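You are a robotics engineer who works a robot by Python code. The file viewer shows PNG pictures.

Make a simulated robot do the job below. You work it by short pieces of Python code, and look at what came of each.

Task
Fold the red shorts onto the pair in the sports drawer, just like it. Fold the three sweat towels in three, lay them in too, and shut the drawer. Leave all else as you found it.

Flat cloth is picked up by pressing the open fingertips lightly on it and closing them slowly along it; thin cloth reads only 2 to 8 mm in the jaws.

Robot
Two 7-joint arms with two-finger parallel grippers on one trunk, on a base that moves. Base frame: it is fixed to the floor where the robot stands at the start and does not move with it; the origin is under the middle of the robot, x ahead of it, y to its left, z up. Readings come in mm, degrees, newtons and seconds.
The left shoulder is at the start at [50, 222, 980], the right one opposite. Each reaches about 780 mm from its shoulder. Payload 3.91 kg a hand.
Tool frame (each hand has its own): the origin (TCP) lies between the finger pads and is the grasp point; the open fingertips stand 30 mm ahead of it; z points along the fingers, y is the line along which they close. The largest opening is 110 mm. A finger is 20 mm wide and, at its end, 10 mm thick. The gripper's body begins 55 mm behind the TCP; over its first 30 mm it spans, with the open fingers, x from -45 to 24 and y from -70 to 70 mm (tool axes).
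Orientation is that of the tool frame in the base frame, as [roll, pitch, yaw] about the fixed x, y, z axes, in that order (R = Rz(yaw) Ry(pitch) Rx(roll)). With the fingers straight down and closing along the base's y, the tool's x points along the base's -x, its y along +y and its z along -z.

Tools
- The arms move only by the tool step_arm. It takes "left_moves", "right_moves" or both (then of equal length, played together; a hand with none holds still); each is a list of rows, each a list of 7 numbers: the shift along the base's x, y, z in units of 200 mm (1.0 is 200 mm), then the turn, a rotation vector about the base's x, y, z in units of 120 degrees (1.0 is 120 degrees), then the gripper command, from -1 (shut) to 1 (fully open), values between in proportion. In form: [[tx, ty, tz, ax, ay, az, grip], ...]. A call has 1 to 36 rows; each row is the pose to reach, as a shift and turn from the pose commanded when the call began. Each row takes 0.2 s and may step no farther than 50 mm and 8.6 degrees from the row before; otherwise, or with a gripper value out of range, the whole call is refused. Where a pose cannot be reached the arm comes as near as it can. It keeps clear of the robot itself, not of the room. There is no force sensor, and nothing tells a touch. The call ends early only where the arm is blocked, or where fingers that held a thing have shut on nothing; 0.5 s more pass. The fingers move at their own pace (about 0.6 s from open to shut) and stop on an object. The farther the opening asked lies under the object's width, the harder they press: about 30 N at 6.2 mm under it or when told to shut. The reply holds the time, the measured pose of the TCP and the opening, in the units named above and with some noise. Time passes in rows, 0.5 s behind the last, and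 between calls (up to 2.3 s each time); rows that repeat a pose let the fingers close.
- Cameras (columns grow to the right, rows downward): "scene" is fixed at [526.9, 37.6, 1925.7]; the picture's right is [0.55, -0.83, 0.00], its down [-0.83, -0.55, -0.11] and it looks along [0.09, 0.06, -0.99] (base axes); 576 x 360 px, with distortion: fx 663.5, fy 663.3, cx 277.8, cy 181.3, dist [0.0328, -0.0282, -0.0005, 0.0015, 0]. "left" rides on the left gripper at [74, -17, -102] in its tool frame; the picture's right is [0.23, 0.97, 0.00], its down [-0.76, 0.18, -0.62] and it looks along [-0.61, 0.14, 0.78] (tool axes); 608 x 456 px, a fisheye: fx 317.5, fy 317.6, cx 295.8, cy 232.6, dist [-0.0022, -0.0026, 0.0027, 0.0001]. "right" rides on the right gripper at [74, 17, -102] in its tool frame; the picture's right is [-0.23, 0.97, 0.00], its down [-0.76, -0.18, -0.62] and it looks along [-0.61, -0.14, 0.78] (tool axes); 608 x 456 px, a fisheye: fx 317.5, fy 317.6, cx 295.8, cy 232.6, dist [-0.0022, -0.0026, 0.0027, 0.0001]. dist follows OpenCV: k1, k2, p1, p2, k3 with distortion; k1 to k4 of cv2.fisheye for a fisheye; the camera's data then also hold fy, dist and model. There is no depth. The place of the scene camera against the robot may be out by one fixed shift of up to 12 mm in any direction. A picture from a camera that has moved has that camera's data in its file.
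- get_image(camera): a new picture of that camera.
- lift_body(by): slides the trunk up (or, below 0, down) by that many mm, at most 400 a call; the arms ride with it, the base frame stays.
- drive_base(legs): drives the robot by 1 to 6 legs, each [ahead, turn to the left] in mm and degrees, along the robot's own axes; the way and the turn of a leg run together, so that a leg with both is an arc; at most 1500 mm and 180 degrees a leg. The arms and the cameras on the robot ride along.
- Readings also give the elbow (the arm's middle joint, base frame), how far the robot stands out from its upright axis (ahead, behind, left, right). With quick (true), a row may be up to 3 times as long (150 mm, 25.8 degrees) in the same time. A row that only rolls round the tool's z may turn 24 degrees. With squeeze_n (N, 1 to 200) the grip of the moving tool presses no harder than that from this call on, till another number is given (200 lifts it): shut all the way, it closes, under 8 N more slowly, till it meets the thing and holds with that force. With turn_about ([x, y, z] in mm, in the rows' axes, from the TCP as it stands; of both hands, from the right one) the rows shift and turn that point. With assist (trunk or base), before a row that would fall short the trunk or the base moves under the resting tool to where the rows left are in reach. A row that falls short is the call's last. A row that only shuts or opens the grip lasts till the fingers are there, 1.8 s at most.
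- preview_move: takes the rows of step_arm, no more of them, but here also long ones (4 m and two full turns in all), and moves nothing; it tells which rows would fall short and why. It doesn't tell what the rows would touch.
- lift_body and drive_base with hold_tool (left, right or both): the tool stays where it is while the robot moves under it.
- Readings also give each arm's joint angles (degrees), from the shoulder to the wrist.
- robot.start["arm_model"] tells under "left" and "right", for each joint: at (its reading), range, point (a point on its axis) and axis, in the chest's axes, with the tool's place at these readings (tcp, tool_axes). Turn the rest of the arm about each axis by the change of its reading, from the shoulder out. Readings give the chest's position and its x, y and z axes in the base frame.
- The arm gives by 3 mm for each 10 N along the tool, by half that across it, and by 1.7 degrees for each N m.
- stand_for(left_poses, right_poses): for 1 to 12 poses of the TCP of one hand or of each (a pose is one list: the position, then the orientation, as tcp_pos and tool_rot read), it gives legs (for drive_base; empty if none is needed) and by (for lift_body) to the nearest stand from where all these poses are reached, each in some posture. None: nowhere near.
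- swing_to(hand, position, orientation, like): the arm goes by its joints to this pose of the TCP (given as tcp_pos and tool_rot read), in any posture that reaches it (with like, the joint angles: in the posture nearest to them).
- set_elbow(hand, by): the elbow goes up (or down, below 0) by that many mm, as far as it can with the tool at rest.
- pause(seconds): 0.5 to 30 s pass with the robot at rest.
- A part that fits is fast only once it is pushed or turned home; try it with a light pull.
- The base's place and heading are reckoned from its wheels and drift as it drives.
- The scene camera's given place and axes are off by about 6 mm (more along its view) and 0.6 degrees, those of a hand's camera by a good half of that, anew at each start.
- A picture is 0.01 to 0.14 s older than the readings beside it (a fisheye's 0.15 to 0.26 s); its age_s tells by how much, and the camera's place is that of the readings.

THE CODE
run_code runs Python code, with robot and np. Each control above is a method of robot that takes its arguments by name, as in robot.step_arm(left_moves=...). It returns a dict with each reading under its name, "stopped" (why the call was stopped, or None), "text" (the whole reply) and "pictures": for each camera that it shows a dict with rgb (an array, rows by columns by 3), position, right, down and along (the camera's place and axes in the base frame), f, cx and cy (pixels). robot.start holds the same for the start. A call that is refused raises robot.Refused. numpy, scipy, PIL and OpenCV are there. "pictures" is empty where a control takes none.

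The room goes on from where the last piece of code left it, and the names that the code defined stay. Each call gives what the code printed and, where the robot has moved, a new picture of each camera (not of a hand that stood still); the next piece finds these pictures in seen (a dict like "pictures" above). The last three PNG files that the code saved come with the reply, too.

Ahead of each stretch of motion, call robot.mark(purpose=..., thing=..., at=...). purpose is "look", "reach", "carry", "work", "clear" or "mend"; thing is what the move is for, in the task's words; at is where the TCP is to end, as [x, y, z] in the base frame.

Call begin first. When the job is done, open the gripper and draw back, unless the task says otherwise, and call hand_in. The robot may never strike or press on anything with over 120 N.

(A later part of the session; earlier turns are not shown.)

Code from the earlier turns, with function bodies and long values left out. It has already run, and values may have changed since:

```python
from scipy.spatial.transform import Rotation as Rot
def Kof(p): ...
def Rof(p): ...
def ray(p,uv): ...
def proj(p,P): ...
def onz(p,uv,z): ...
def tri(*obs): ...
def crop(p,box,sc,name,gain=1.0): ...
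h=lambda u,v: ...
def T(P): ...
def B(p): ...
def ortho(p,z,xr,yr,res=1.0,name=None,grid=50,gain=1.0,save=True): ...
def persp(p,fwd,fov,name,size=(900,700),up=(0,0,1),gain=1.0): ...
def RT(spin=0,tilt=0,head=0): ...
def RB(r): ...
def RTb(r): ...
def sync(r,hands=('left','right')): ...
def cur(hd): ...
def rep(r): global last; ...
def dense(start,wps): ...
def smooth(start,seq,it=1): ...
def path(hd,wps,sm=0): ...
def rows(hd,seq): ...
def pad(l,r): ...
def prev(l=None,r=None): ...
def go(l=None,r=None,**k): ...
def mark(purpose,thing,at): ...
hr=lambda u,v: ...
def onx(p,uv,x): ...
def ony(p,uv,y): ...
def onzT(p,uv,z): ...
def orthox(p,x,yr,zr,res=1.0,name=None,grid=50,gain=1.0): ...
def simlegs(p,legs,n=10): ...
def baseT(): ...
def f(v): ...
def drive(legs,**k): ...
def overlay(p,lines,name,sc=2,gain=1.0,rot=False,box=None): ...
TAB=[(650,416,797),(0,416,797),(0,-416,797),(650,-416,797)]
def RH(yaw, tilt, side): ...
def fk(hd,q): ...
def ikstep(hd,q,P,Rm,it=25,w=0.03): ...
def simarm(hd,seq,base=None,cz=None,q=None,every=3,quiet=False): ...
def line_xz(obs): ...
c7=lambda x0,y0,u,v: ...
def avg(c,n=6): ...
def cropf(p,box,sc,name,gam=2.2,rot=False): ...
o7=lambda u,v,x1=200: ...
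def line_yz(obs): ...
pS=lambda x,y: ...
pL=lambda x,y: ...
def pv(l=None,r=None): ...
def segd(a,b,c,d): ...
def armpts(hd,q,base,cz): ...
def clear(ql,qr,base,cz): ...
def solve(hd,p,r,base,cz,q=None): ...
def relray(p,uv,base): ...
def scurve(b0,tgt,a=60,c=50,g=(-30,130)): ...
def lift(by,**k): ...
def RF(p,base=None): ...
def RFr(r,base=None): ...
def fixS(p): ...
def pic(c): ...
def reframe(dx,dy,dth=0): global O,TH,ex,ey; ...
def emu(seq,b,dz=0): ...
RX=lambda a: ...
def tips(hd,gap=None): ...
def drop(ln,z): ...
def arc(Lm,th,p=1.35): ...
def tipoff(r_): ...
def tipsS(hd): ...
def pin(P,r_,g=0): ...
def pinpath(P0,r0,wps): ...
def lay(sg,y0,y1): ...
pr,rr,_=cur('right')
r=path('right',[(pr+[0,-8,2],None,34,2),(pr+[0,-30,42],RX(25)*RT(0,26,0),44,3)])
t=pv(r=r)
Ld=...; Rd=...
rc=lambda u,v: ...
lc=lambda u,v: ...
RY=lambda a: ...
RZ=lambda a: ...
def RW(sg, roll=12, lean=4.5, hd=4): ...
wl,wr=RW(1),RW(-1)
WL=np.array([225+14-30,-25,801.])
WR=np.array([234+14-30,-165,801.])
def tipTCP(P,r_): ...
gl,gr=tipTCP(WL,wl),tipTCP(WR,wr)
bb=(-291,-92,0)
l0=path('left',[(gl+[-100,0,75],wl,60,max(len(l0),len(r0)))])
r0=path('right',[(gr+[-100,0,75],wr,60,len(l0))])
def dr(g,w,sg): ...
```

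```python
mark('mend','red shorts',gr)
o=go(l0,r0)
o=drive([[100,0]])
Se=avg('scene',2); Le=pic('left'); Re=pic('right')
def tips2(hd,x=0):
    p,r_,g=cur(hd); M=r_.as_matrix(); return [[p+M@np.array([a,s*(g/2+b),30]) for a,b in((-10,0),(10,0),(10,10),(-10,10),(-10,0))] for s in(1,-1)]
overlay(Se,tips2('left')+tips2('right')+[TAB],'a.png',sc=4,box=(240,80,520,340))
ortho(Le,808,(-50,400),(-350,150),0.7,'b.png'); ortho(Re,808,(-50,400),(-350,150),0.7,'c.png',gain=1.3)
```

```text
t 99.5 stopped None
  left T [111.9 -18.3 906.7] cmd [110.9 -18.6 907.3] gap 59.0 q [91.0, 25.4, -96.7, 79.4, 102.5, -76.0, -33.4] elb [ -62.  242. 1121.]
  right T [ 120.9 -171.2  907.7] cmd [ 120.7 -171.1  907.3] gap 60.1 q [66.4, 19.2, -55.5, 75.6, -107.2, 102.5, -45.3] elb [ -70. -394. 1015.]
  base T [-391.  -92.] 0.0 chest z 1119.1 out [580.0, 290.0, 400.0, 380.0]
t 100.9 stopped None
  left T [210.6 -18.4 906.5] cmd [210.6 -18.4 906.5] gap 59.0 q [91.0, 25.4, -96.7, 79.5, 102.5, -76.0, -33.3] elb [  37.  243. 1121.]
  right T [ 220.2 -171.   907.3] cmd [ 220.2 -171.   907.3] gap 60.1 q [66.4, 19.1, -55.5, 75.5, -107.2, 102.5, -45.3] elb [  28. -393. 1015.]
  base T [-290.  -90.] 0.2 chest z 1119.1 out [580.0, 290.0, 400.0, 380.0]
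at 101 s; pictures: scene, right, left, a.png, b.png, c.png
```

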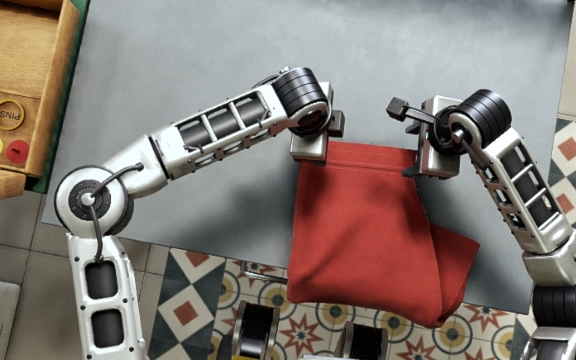

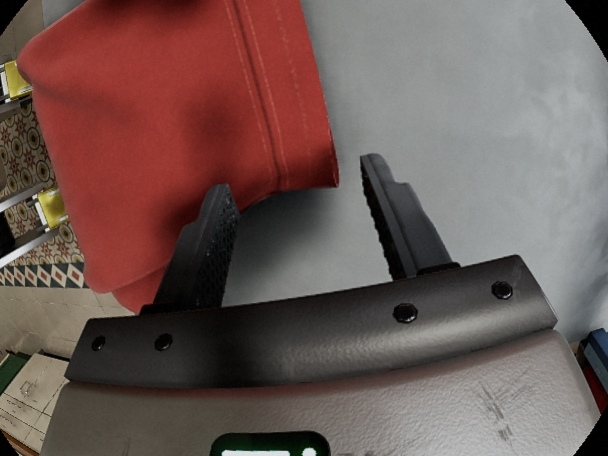

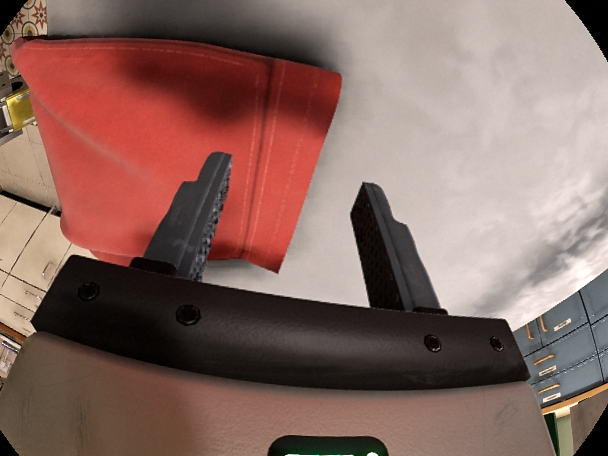

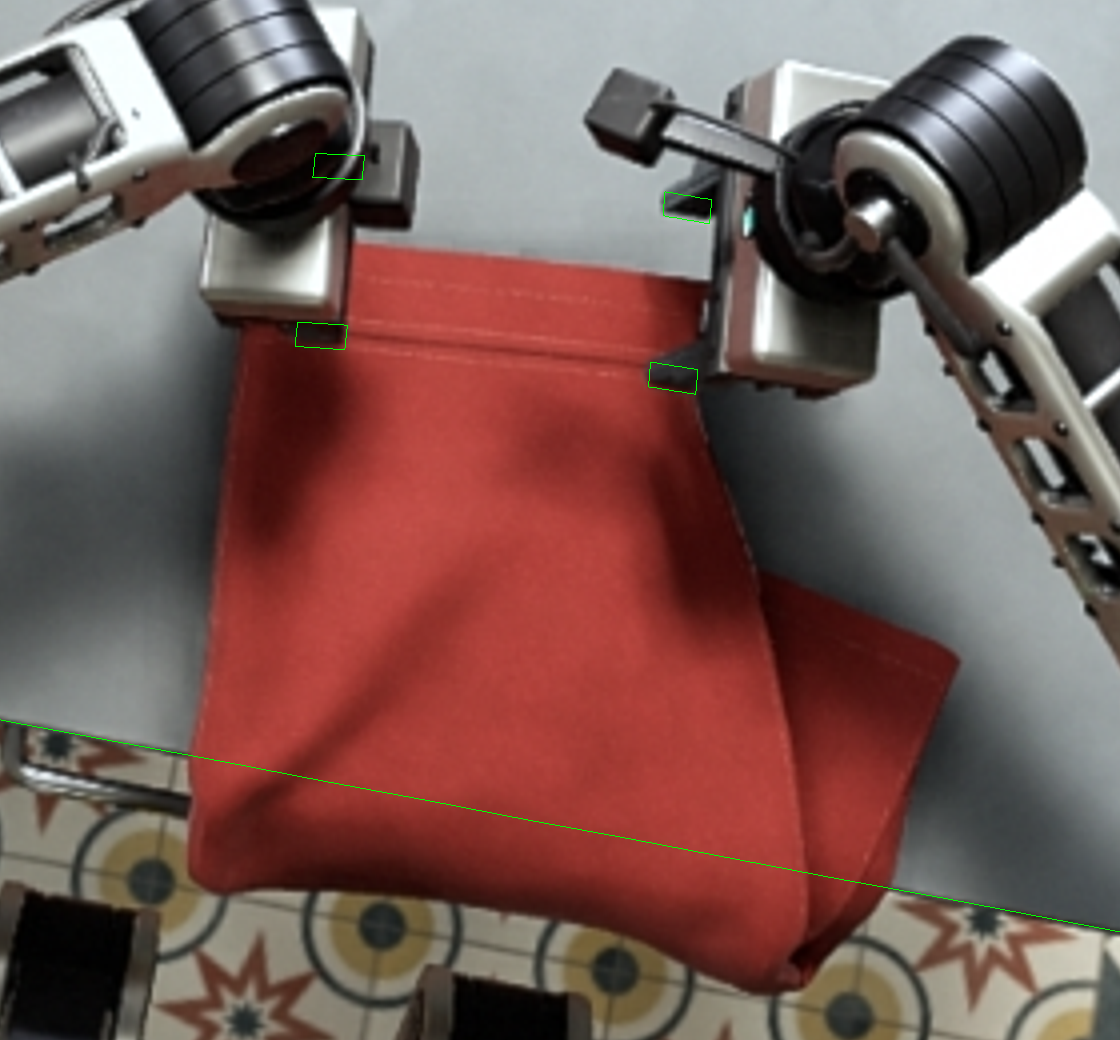

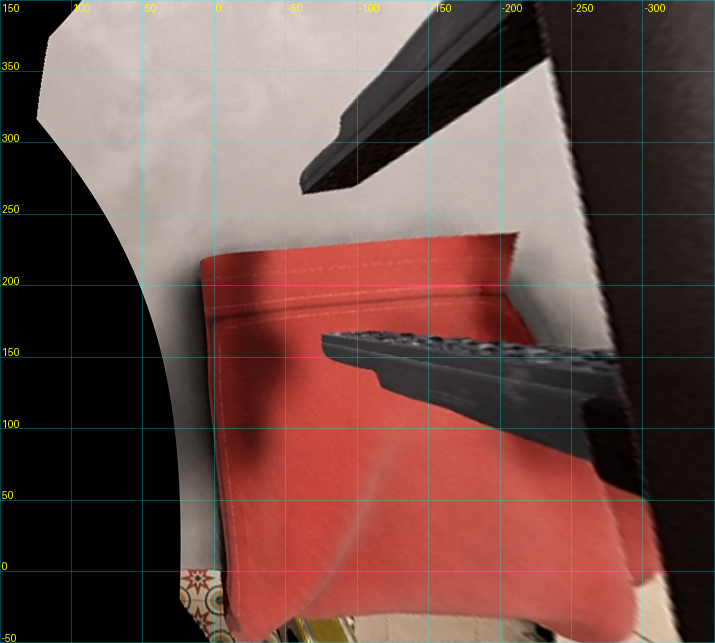

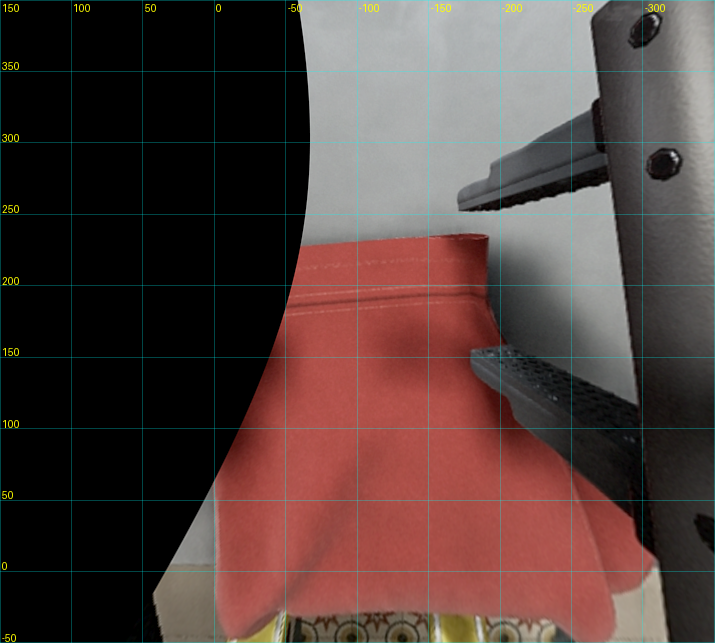

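```python
WL=np.array([209,-24,800.7]); WR=np.array([217,-160,800.7])
gl,gr=tipTCP(WL,wl),tipTCP(WR,wr)
cW=RZ(4).apply([1,0,0])
l=path('left',[(gl+[0,0,30],wl,60,1),(gl+[0,0,10],wl,60,1),(gl,wl,60,2)]); r=path('right',[(gr+[0,0,30],wr,60,1),(gr+[0,0,10],wr,60,1),(gr,wr,60,2)])
mark('reach','red shorts',gr); o=go(l,r)
dl=T(o['left_tcp_pos'])[2]-gl[2]; dr_=T(o['right_tcp_pos'])[2]-gr[2]; print(dl,dr_)
if 0.8<dl<5 and 0.8<dr_<5:
    l=path('left',[(gl-cW*22,None,10,8),(None,None,0,1)]); r=path('right',[(gr-cW*22,None,10,8),(None,None,0,1)])
    mark('work','red shorts',r[-1][0]); o=go(l,r)
```

```text
t 102.1 stopped None
  left T [211.3 -17.6 834.6] cmd [210.9 -17.6 832. ] gap 59.0 q [83.0, 23.9, -98.4, 76.0, 97.5, -69.9, -35.6] elb [  38.  236. 1082.]
  right T [ 219.9 -166.1  834. ] cmd [ 219.7 -166.1  832. ] gap 60.1 q [60.5, 18.4, -59.3, 71.8, -111.0, 94.0, -48.9] elb [  17. -390.  987.]
  base T [-289.  -90.] 0.2 chest z 1119.3 out [580.0, 290.0, 390.0, 370.0]
2.573323371750007 1.9733233717499843
t 104.9 stopped None
  left T [190.  -20.3 836.1] cmd [188.9 -19.2 832. ] gap 11.5 q [84.5, 26.1, -100.4, 83.0, 96.5, -68.3, -30.8] elb [  35.  246. 1088.]
  right T [ 198.6 -165.9  835.8] cmd [ 197.8 -167.6  832. ] gap 7.6 q [58.8, 21.0, -59.4, 78.9, -110.6, 94.9, -45.1] elb [  10. -402.  980.]
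  base T [-289.  -90.] 0.2 chest z 1118.5 out [560.0, 290.0, 400.0, 390.0]
at 105 s; pictures: scene, right, left
```

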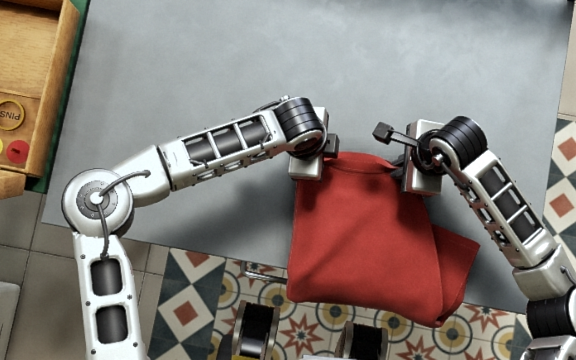

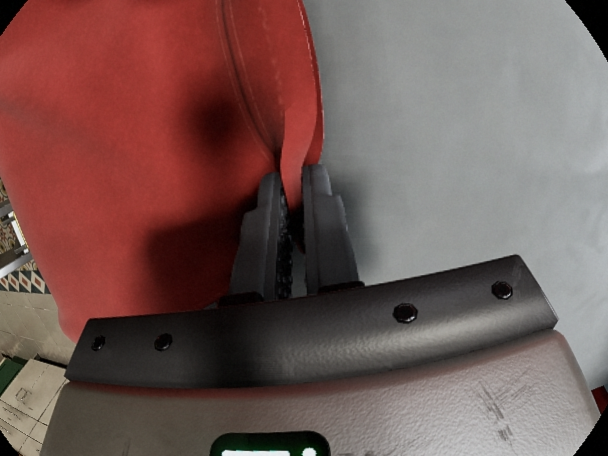

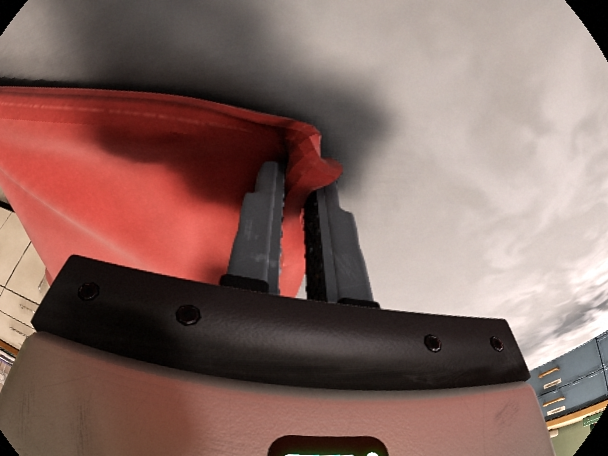

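```python
pl=cur('left')[0]; pr=cur('right')[0]; wl2,wr2=RW(1,12,0,0),RW(-1,12,0,0)
l=path('left',[(pl+[0,0,20],None,0,1),((190,pl[1],985),wl2,0,5)]); r=path('right',[(pr+[0,0,20],None,0,1),((190,pr[1],985),wr2,0,5)])
mark('work','red shorts',r[-1][0]); o=go(l,r)
crop(pic('right'),(130,0,470,300),3,'a.png',1.6)
```

```text
t 107.4 stopped None
  left T [190.4 -19.5 985.1] cmd [190.  -19.2 985. ] gap 11.5 q [99.3, 28.6, -93.4, 88.4, 104.3, -81.0, -30.7] elb [  28.  257. 1162.]
  right T [ 188.9 -167.6  984.4] cmd [ 190.  -167.6  985. ] gap 6.1 q [77.0, 26.0, -61.7, 89.6, -96.2, 101.6, -29.6] elb [  31. -426. 1067.]
  base T [-289.  -90.] 0.2 chest z 1119.6 out [540.0, 290.0, 410.0, 410.0]
at 108 s; pictures: scene, right, left, a.png
```

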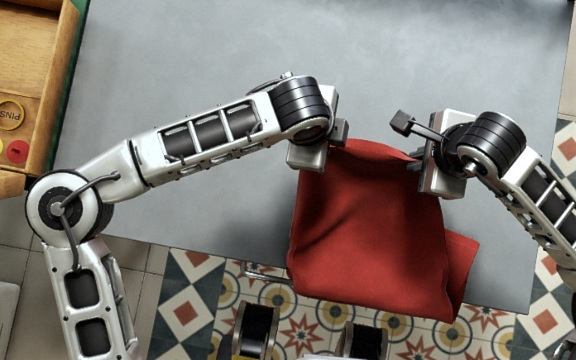

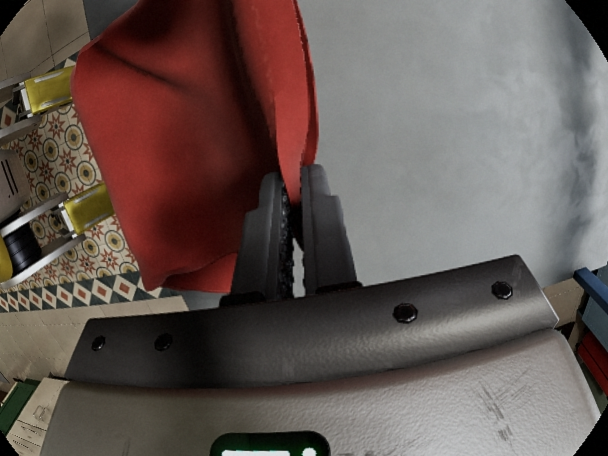

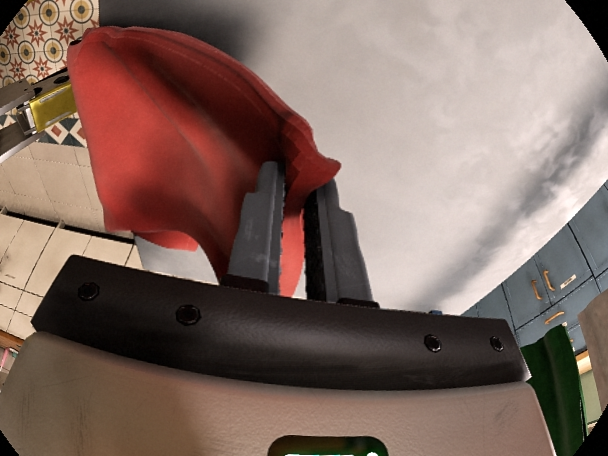

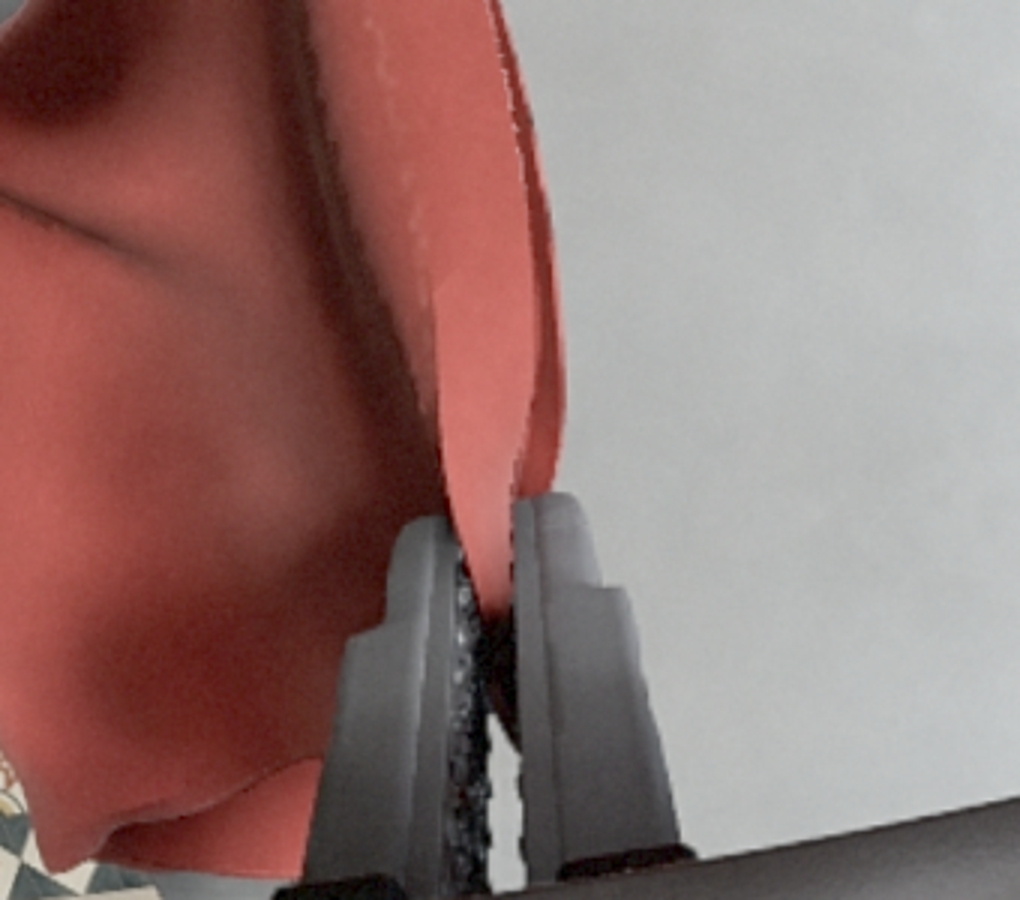

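```python
wl3,wr3=RY(-12)*wl2,RY(-12)*wr2
l=path('left',[((195,-18,1130),None,0,5),((150,-17,1250),wl3,0,4),((95,-17,1295),wl3,0,3),((75,-17,1298),wl3,0,2)],1); r=path('right',[((195,-168,1130),None,0,5),((150,-169,1250),wr3,0,4),((95,-169,1295),wr3,0,3),((75,-169,1298),wr3,0,2)],1)
t=pv(l,r); print(t)
if t.startswith('every'):
    mark('work','red shorts',r[-1][0]); o=go(l,r)
    crop(pic('right'),(130,0,470,300),3,'a.png',1.6); crop(pic('left'),(130,0,470,300),3,'b.png',1.6)
```

```text
every row is in reach
t 110.8 stopped None
  left T [  75.3  -17.2 1298.8] cmd [  75.  -17. 1298.] gap 11.5 q [136.4, 26.1, -80.5, 81.9, 125.3, -105.5, -22.6] elb [ -52.  247. 1320.]
  right T [  73.4 -168.5 1298. ] cmd [  75. -169. 1298.] gap 6.1 q [135.8, 27.3, -79.5, 82.9, -54.9, 106.2, -22.0] elb [ -50. -431. 1317.]
  base T [-289.  -90.] 0.2 chest z 1118.4 out [410.0, 290.0, 400.0, 410.0]
at 112 s; pictures: scene, right, left, a.png, b.png
```

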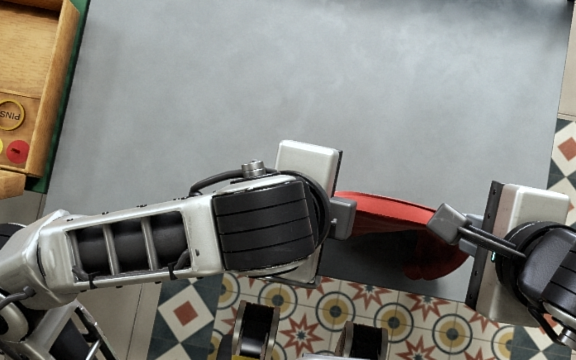

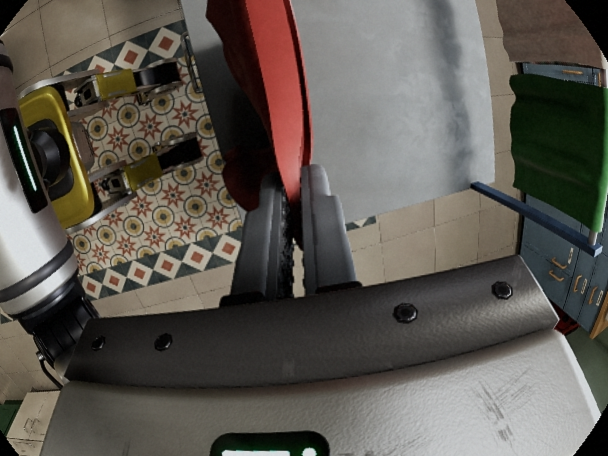

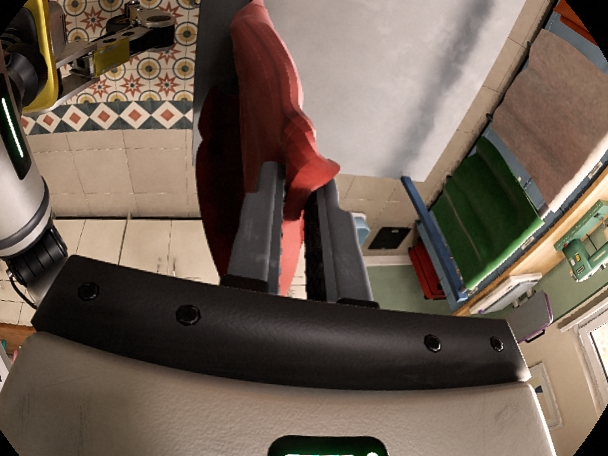

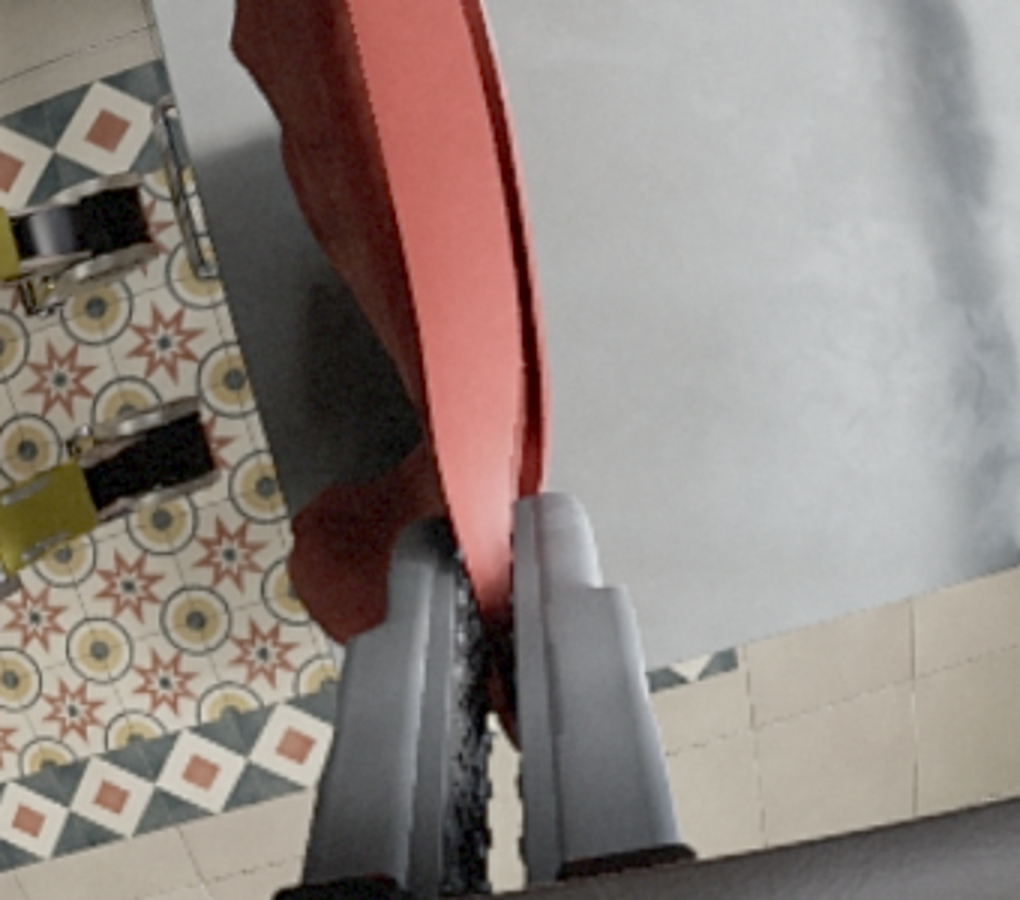

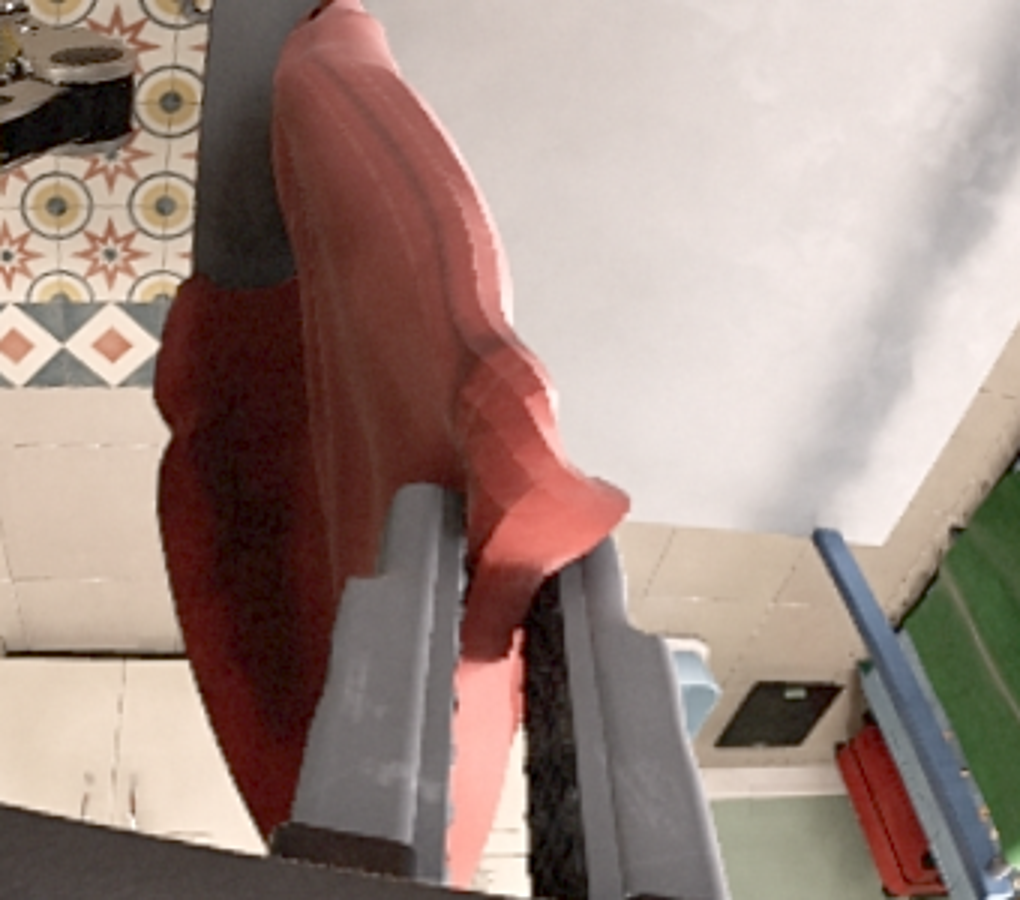

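```python
def both(wps,yl=-17,yr=-169,sm=1):
    l=path('left',[((x,yl,z),RY(-t)*wl2,0,n) for x,z,t,n in wps],sm); r=path('right',[((x,yr,z),RY(-t)*wr2,0,n) for x,z,t,n in wps],sm); return l,r
l,r=both([(92,1268,12,2),(235,1118,10,7),(252,1098,8,2)])
t=pv(l,r); print(t)
if t.startswith('every'):
    mark('work','red shorts',r[-1][0]); o=go(l,r)
    ortho(pic('scene'),808,(-100,450),(-450,150),0.7,'a.png')
```

```text
every row is in reach
t 118.2 stopped None
  left T [ 252.2  -16.8 1098.1] cmd [ 252.  -17. 1098.] gap 11.2 q [110.8, 21.3, -92.8, 69.0, 108.7, -86.9, -42.0] elb [  27.  222. 1220.]
  right T [ 250.6 -168.  1097.8] cmd [ 252. -169. 1098.] gap 6.1 q [110.3, 22.6, -91.8, 70.3, -72.2, 87.5, -41.9] elb [  26. -408. 1217.]
  base T [-289.  -90.] 0.2 chest z 1119.7 out [590.0, 290.0, 380.0, 380.0]
at 119 s; pictures: scene, right, left, a.png
```

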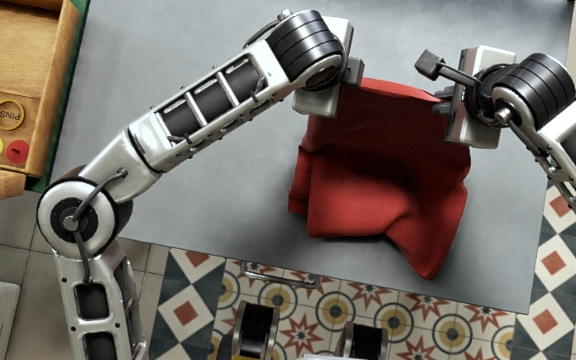

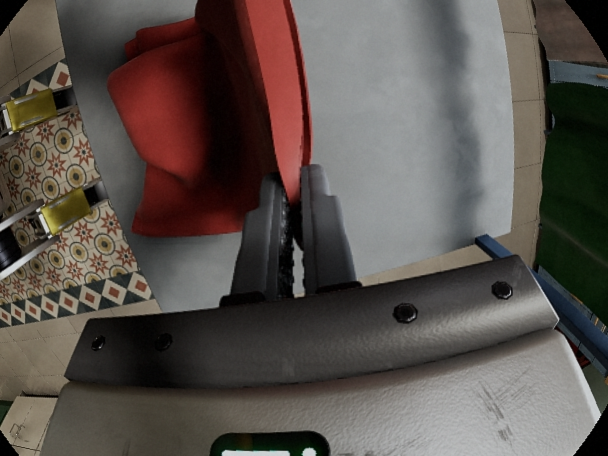

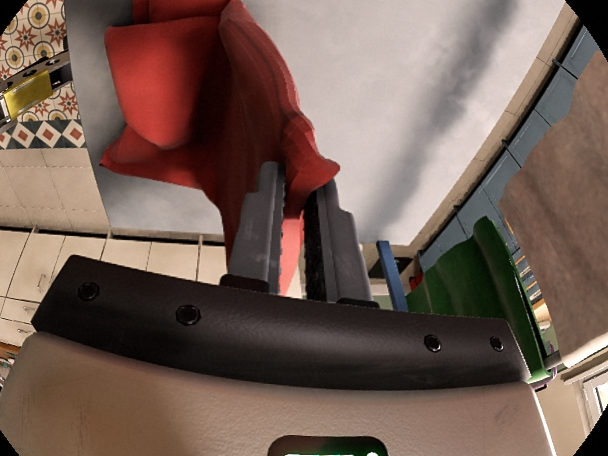

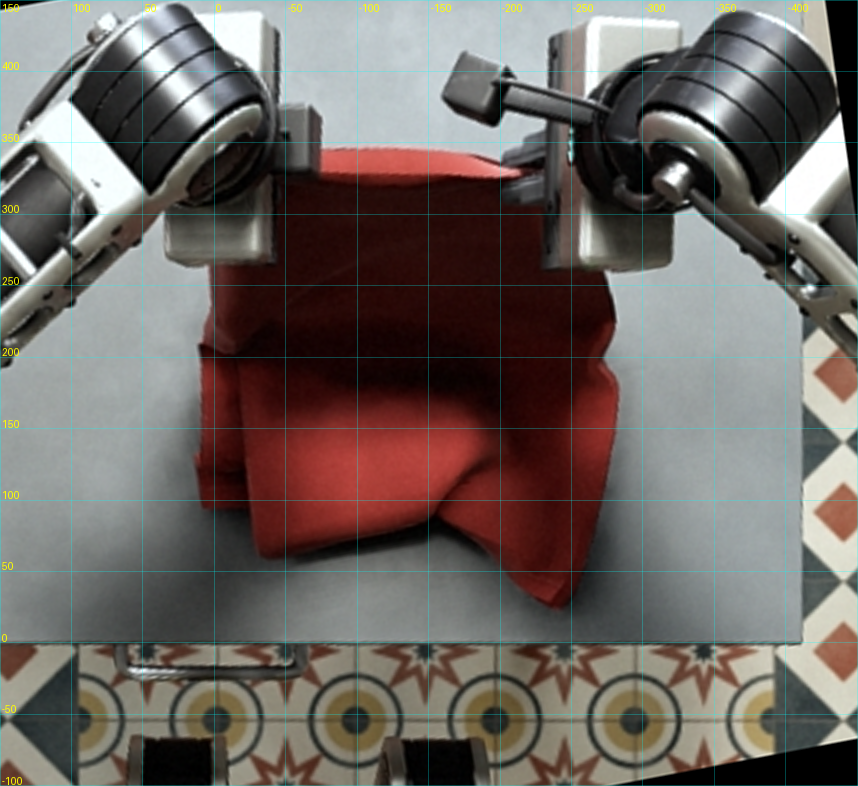

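```python
l,r=both([(330,1270,36,6),(335,1292,40,2),(325,1292,40,1),(270,1255,34,3),(130,1212,22,6),(20,1185,12,5),(10,1184,12,1)])
t=pv(l,r); print(t)
if t.startswith('every'):
    mark('mend','red shorts',r[-1][0]); o=go(l,r)
    ortho(pic('scene'),808,(-100,450),(-450,150),0.7,'a.png')
    ortho(pic('left'),805,(-100,450),(-450,150),0.7,'b.png'); ortho(pic('right'),805,(-100,450),(-450,150),0.7,'c.png',gain=1.3)
```

```text
every row is in reach
t 124.8 stopped None
  left T [  10.5  -17.7 1184.3] cmd [  10.  -17. 1184.] gap 10.8 q [133.1, 37.7, -82.8, 116.2, 125.7, -89.2, -6.2] elb [ -61.  299. 1290.]
  right T [   8.8 -169.2 1184. ] cmd [  10. -169. 1184.] gap 5.4 q [132.3, 39.2, -81.4, 117.4, -54.7, 90.3, -5.9] elb [ -61. -485. 1285.]
  base T [-289.  -90.] 0.2 chest z 1118.8 out [340.0, 290.0, 450.0, 460.0]
at 125 s; pictures: scene, right, left, a.png, b.png, c.png
```

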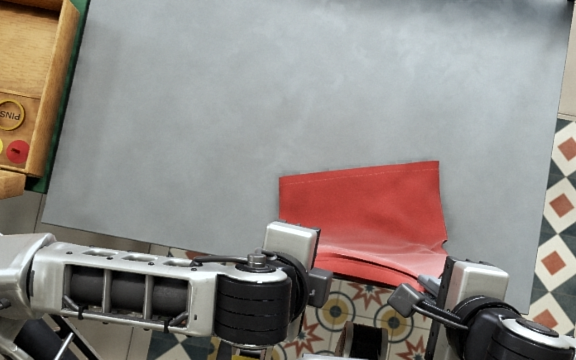

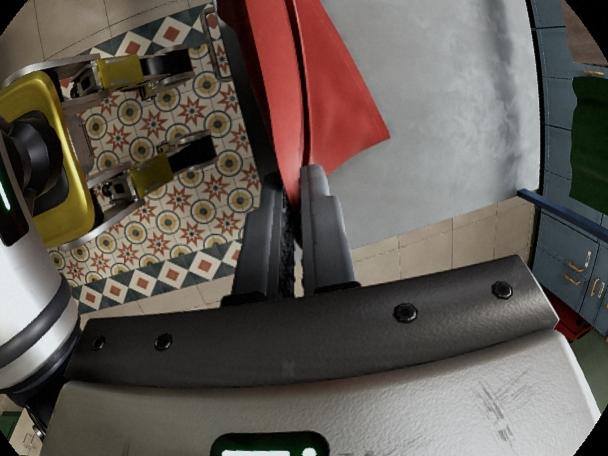

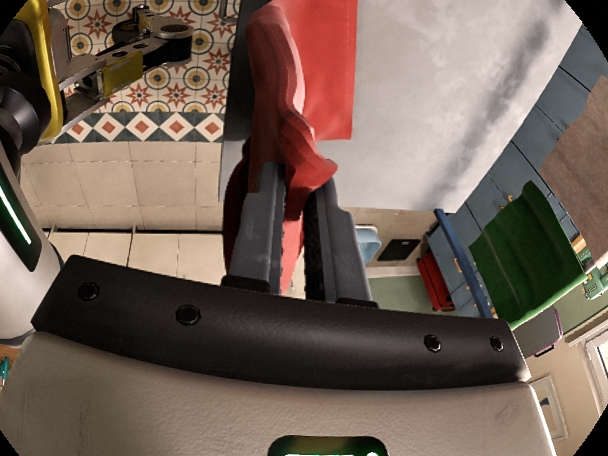

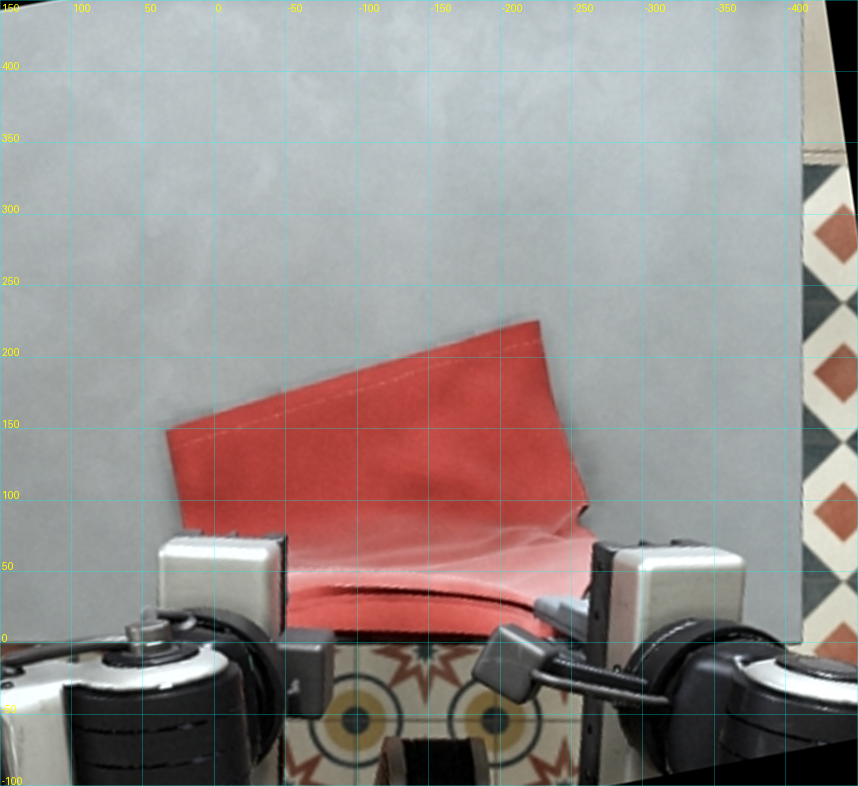

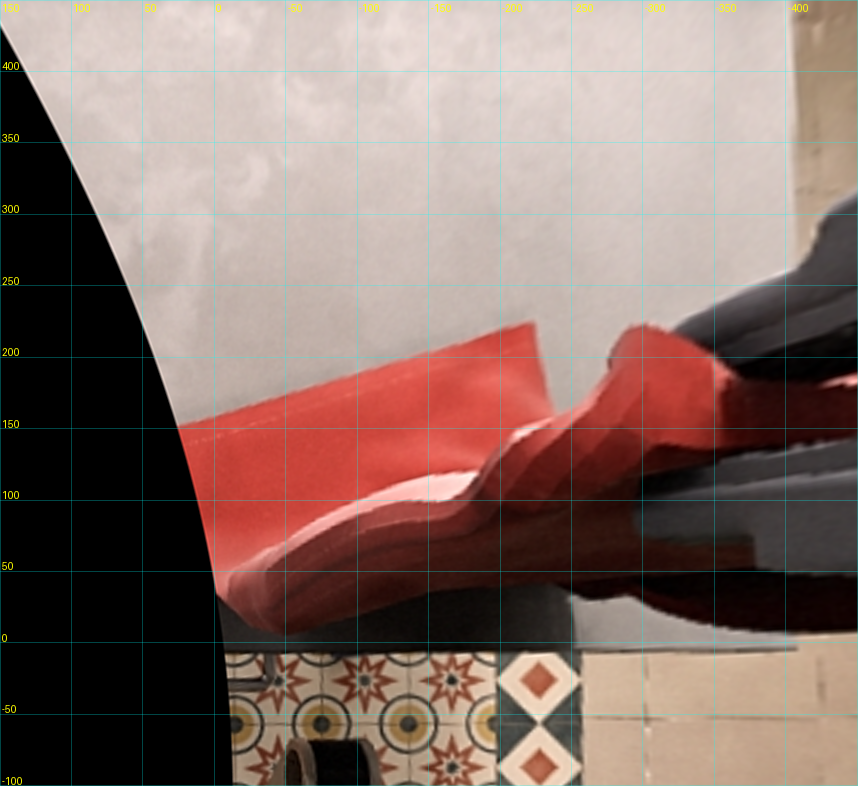

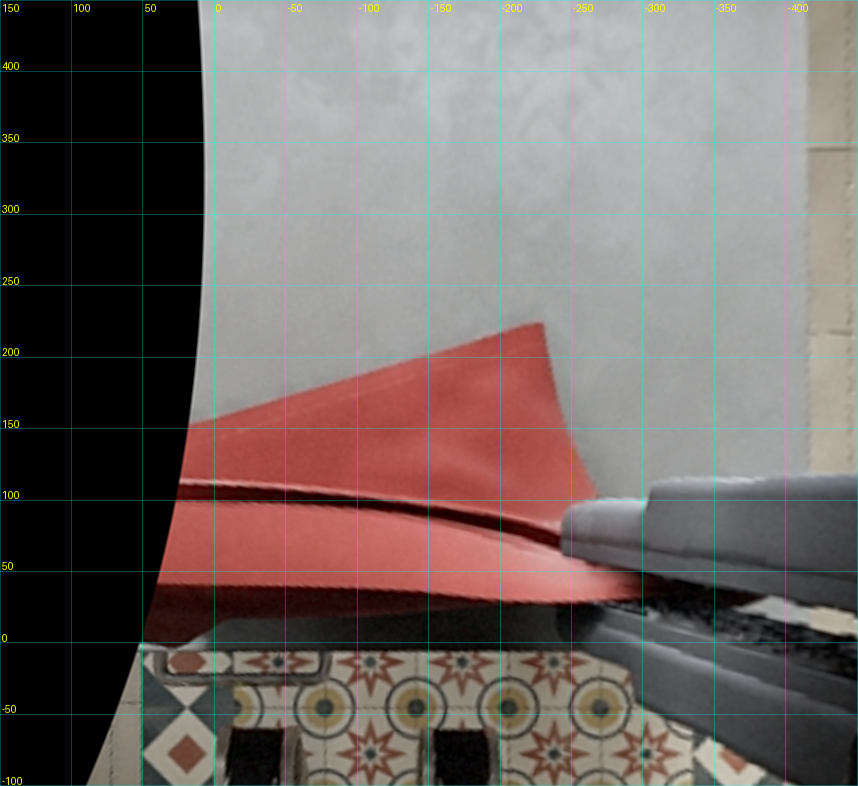

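```python
Sf=avg('scene',3); Lf=avg('left',3); Rf=avg('right',3)
cropf(Sf,(260,145,480,320),5,'a.png',1.3); cropf(Rf,(200,0,420,260),4,'b.png',1.6); cropf(Lf,(200,0,400,300),4,'c.png',1.8)
```

```text
at 125 s; pictures: a.png, b.png, c.png
```

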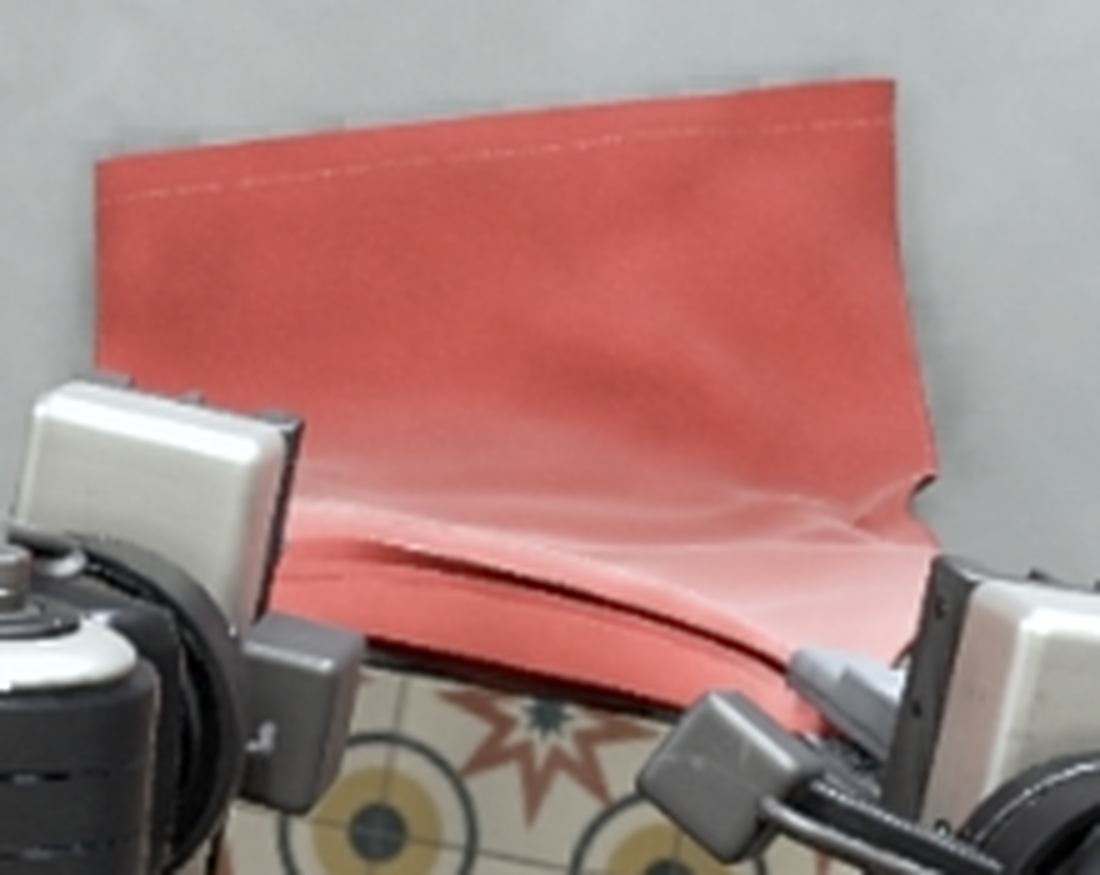

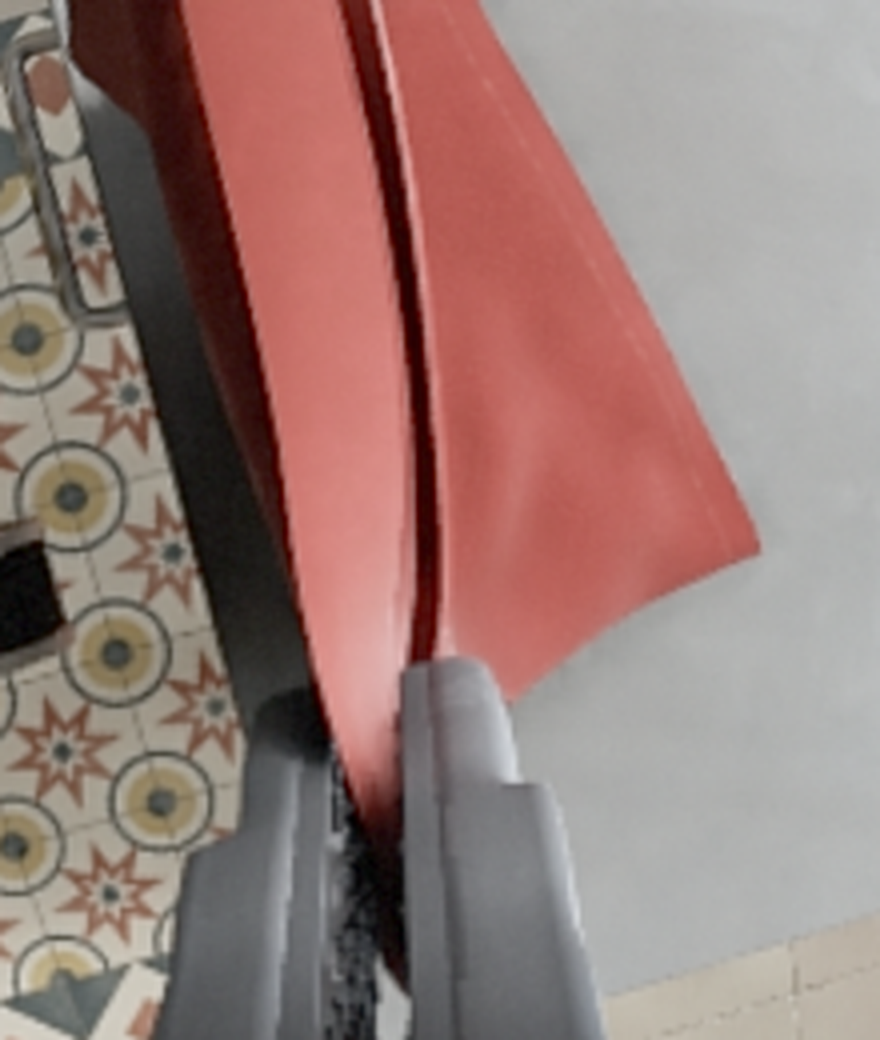

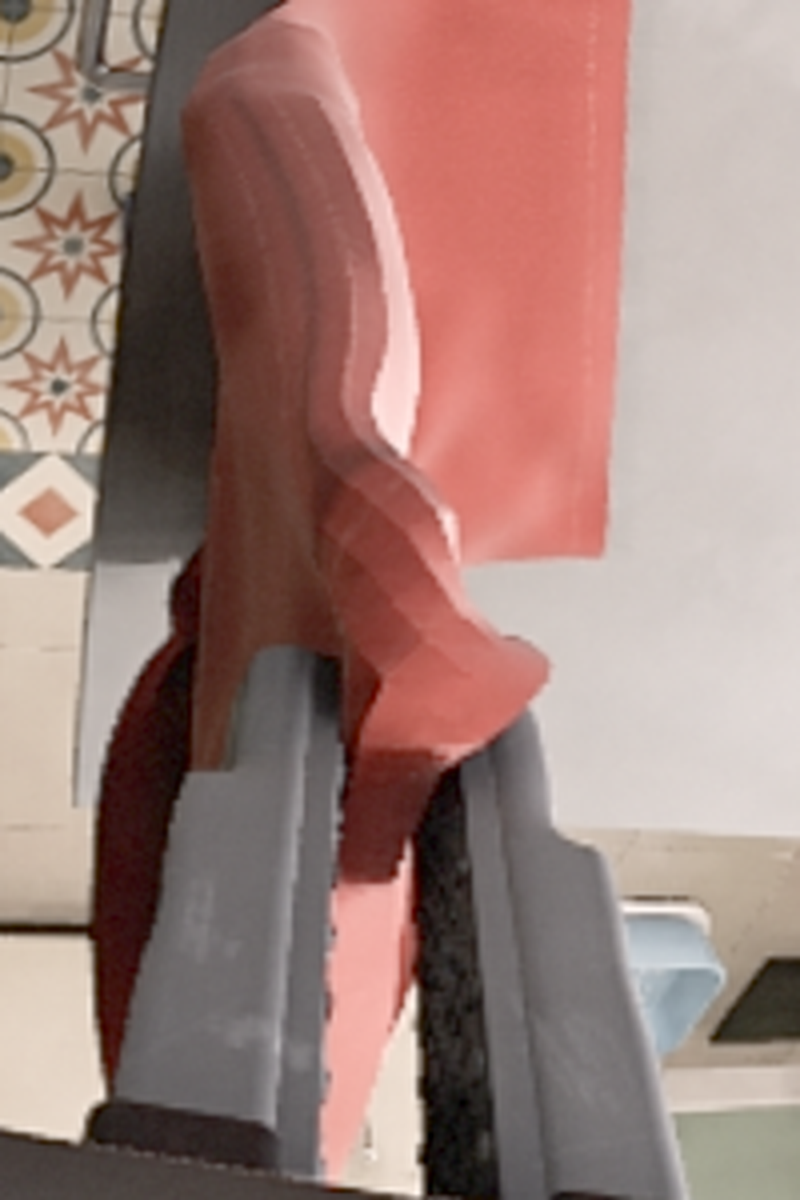

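```python
def assembly(PLt,roll,tilt,span=None):
    "left pinch at PLt; the band turned by roll about x (right hand lower)"
    A=RX(roll); rl_=RY(-tilt)*A*wl2; rr_=RY(-tilt)*A*wr2
    PRt=np.array(PLt,float)+A.apply([0,-(SPAN if span is None else span),0])
    return pin(PLt,rl_),pin(PRt,rr_)
PLn=cur('left')[0]+tipoff(cur('left')[1]); PRn=cur('right')[0]+tipoff(cur('right')[1]); SPAN=np.linalg.norm(PLn-PRn); print(PLn,PRn,SPAN)
def apath(a0,wps):
    l=[];r=[]; P,ro,ti=a0
    for P1,ro1,ti1,n in wps:
        for i in range(1,n+1):
            s=i/n; a,b=assembly(np.array(P)+(np.array(P1)-P)*s,ro+(ro1-ro)*s,ti+(ti1-ti)*s); l.append(a); r.append(b)
        P,ro,ti=np.array(P1,float),ro1,ti1
    return l,r
l,r=apath((PLn+[0,0,115],0,12),[((110,-40,1365),28,22,7)])
print(pv(emu(l,baseT(),115),emu(r,baseT(),115)))
print(l[-1][0],r[-1][0]); simarm('left',l,cz=1234);simarm('right',r,cz=1234)
```

```text
[  15.28757636  -22.40570396 1159.12390905] [  15.28757636 -163.59429604 1159.12390905] 141.1885920774765
every row is in reach
[ 100.6375308   -47.16657125 1388.17292444] [ 102.53890222 -181.37460537 1317.18283606]
0 [  23.  -21. 1312.] [134.  33. -83. 111. 124. -94.  -7.] err 0 0 elb [ -55.  280. 1415.]
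3 [  62.  -34. 1351.] [ 139.   21.  -87.   95.  119. -104.  -13.] err 0 0 elb [ -53.  223. 1448.]
6 [ 101.  -47. 1388.] [ 144.    9.  -96.   77.  115. -111.  -23.] err 0 0 elb [ -65.  159. 1474.]
0 [  23. -173. 1302.] [130.  42. -81. 117. -57.  88.  -9.] err 0 0 elb [ -61. -496. 1388.]
3 [  62. -180. 1309.] [123.  49. -78. 116. -61.  80. -18.] err 0 0 elb [ -64. -523. 1353.]
6 [ 103. -181. 1317.] [115.  53. -75. 112. -62.  70. -30.] err 0 0 elb [ -62. -536. 1321.]
at 125 s; pictures: scene
```

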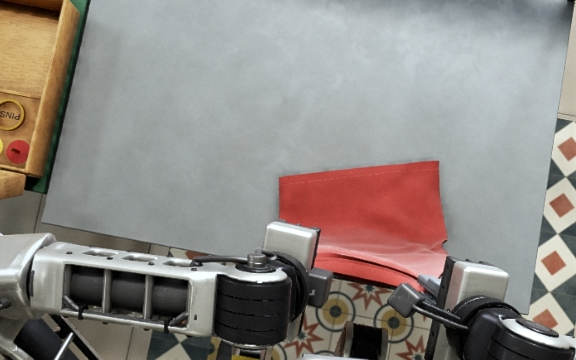

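```python
mark('mend','red shorts',r[-1][0])
o=lift(115)
PLn=cur('left')[0]+tipoff(cur('left')[1])
l,r=apath((PLn,0,12),[((105,-39,1360),28,21,7),((110,-40,1365),29,22,2)])
o=go(l,r)
cropf(pic('scene'),(260,100,576,360),3,'a.png',1.3); cropf(pic('right'),(150,0,450,300),3,'b.png',1.6)
```

```text
t 127.1 stopped None
  left T [  10.5  -17.3 1298.8] cmd [  10.5  -17.3 1298.8] gap 10.8 q [133.0, 37.8, -82.8, 116.3, 125.7, -89.2, -6.2] elb [ -61.  299. 1405.]
  right T [   9.2 -168.8 1297.6] cmd [   9.2 -168.8 1297.6] gap 5.4 q [132.3, 39.2, -81.7, 117.5, -54.8, 90.1, -5.9] elb [ -61. -485. 1400.]
  base T [-289.  -90.] 0.2 chest z 1234.0 out [340.0, 290.0, 450.0, 460.0]
t 129.7 stopped None
  left T [ 100.8  -47.8 1387.7] cmd [ 100.7  -47.6 1388.1] gap 10.4 q [149.1, 7.4, -103.3, 76.9, 120.2, -107.2, -25.8] elb [ -83.  152. 1487.]
  right T [ 102.4 -180.8 1316.2] cmd [ 102.6 -180.5 1314.7] gap 5.4 q [115.7, 52.9, -76.4, 112.1, -61.0, 68.9, -30.6] elb [ -65. -537. 1323.]
  base T [-289.  -90.] 0.2 chest z 1234.1 out [430.0, 290.0, 310.0, 510.0]
at 131 s; pictures: scene, right, left, a.png, b.png
```

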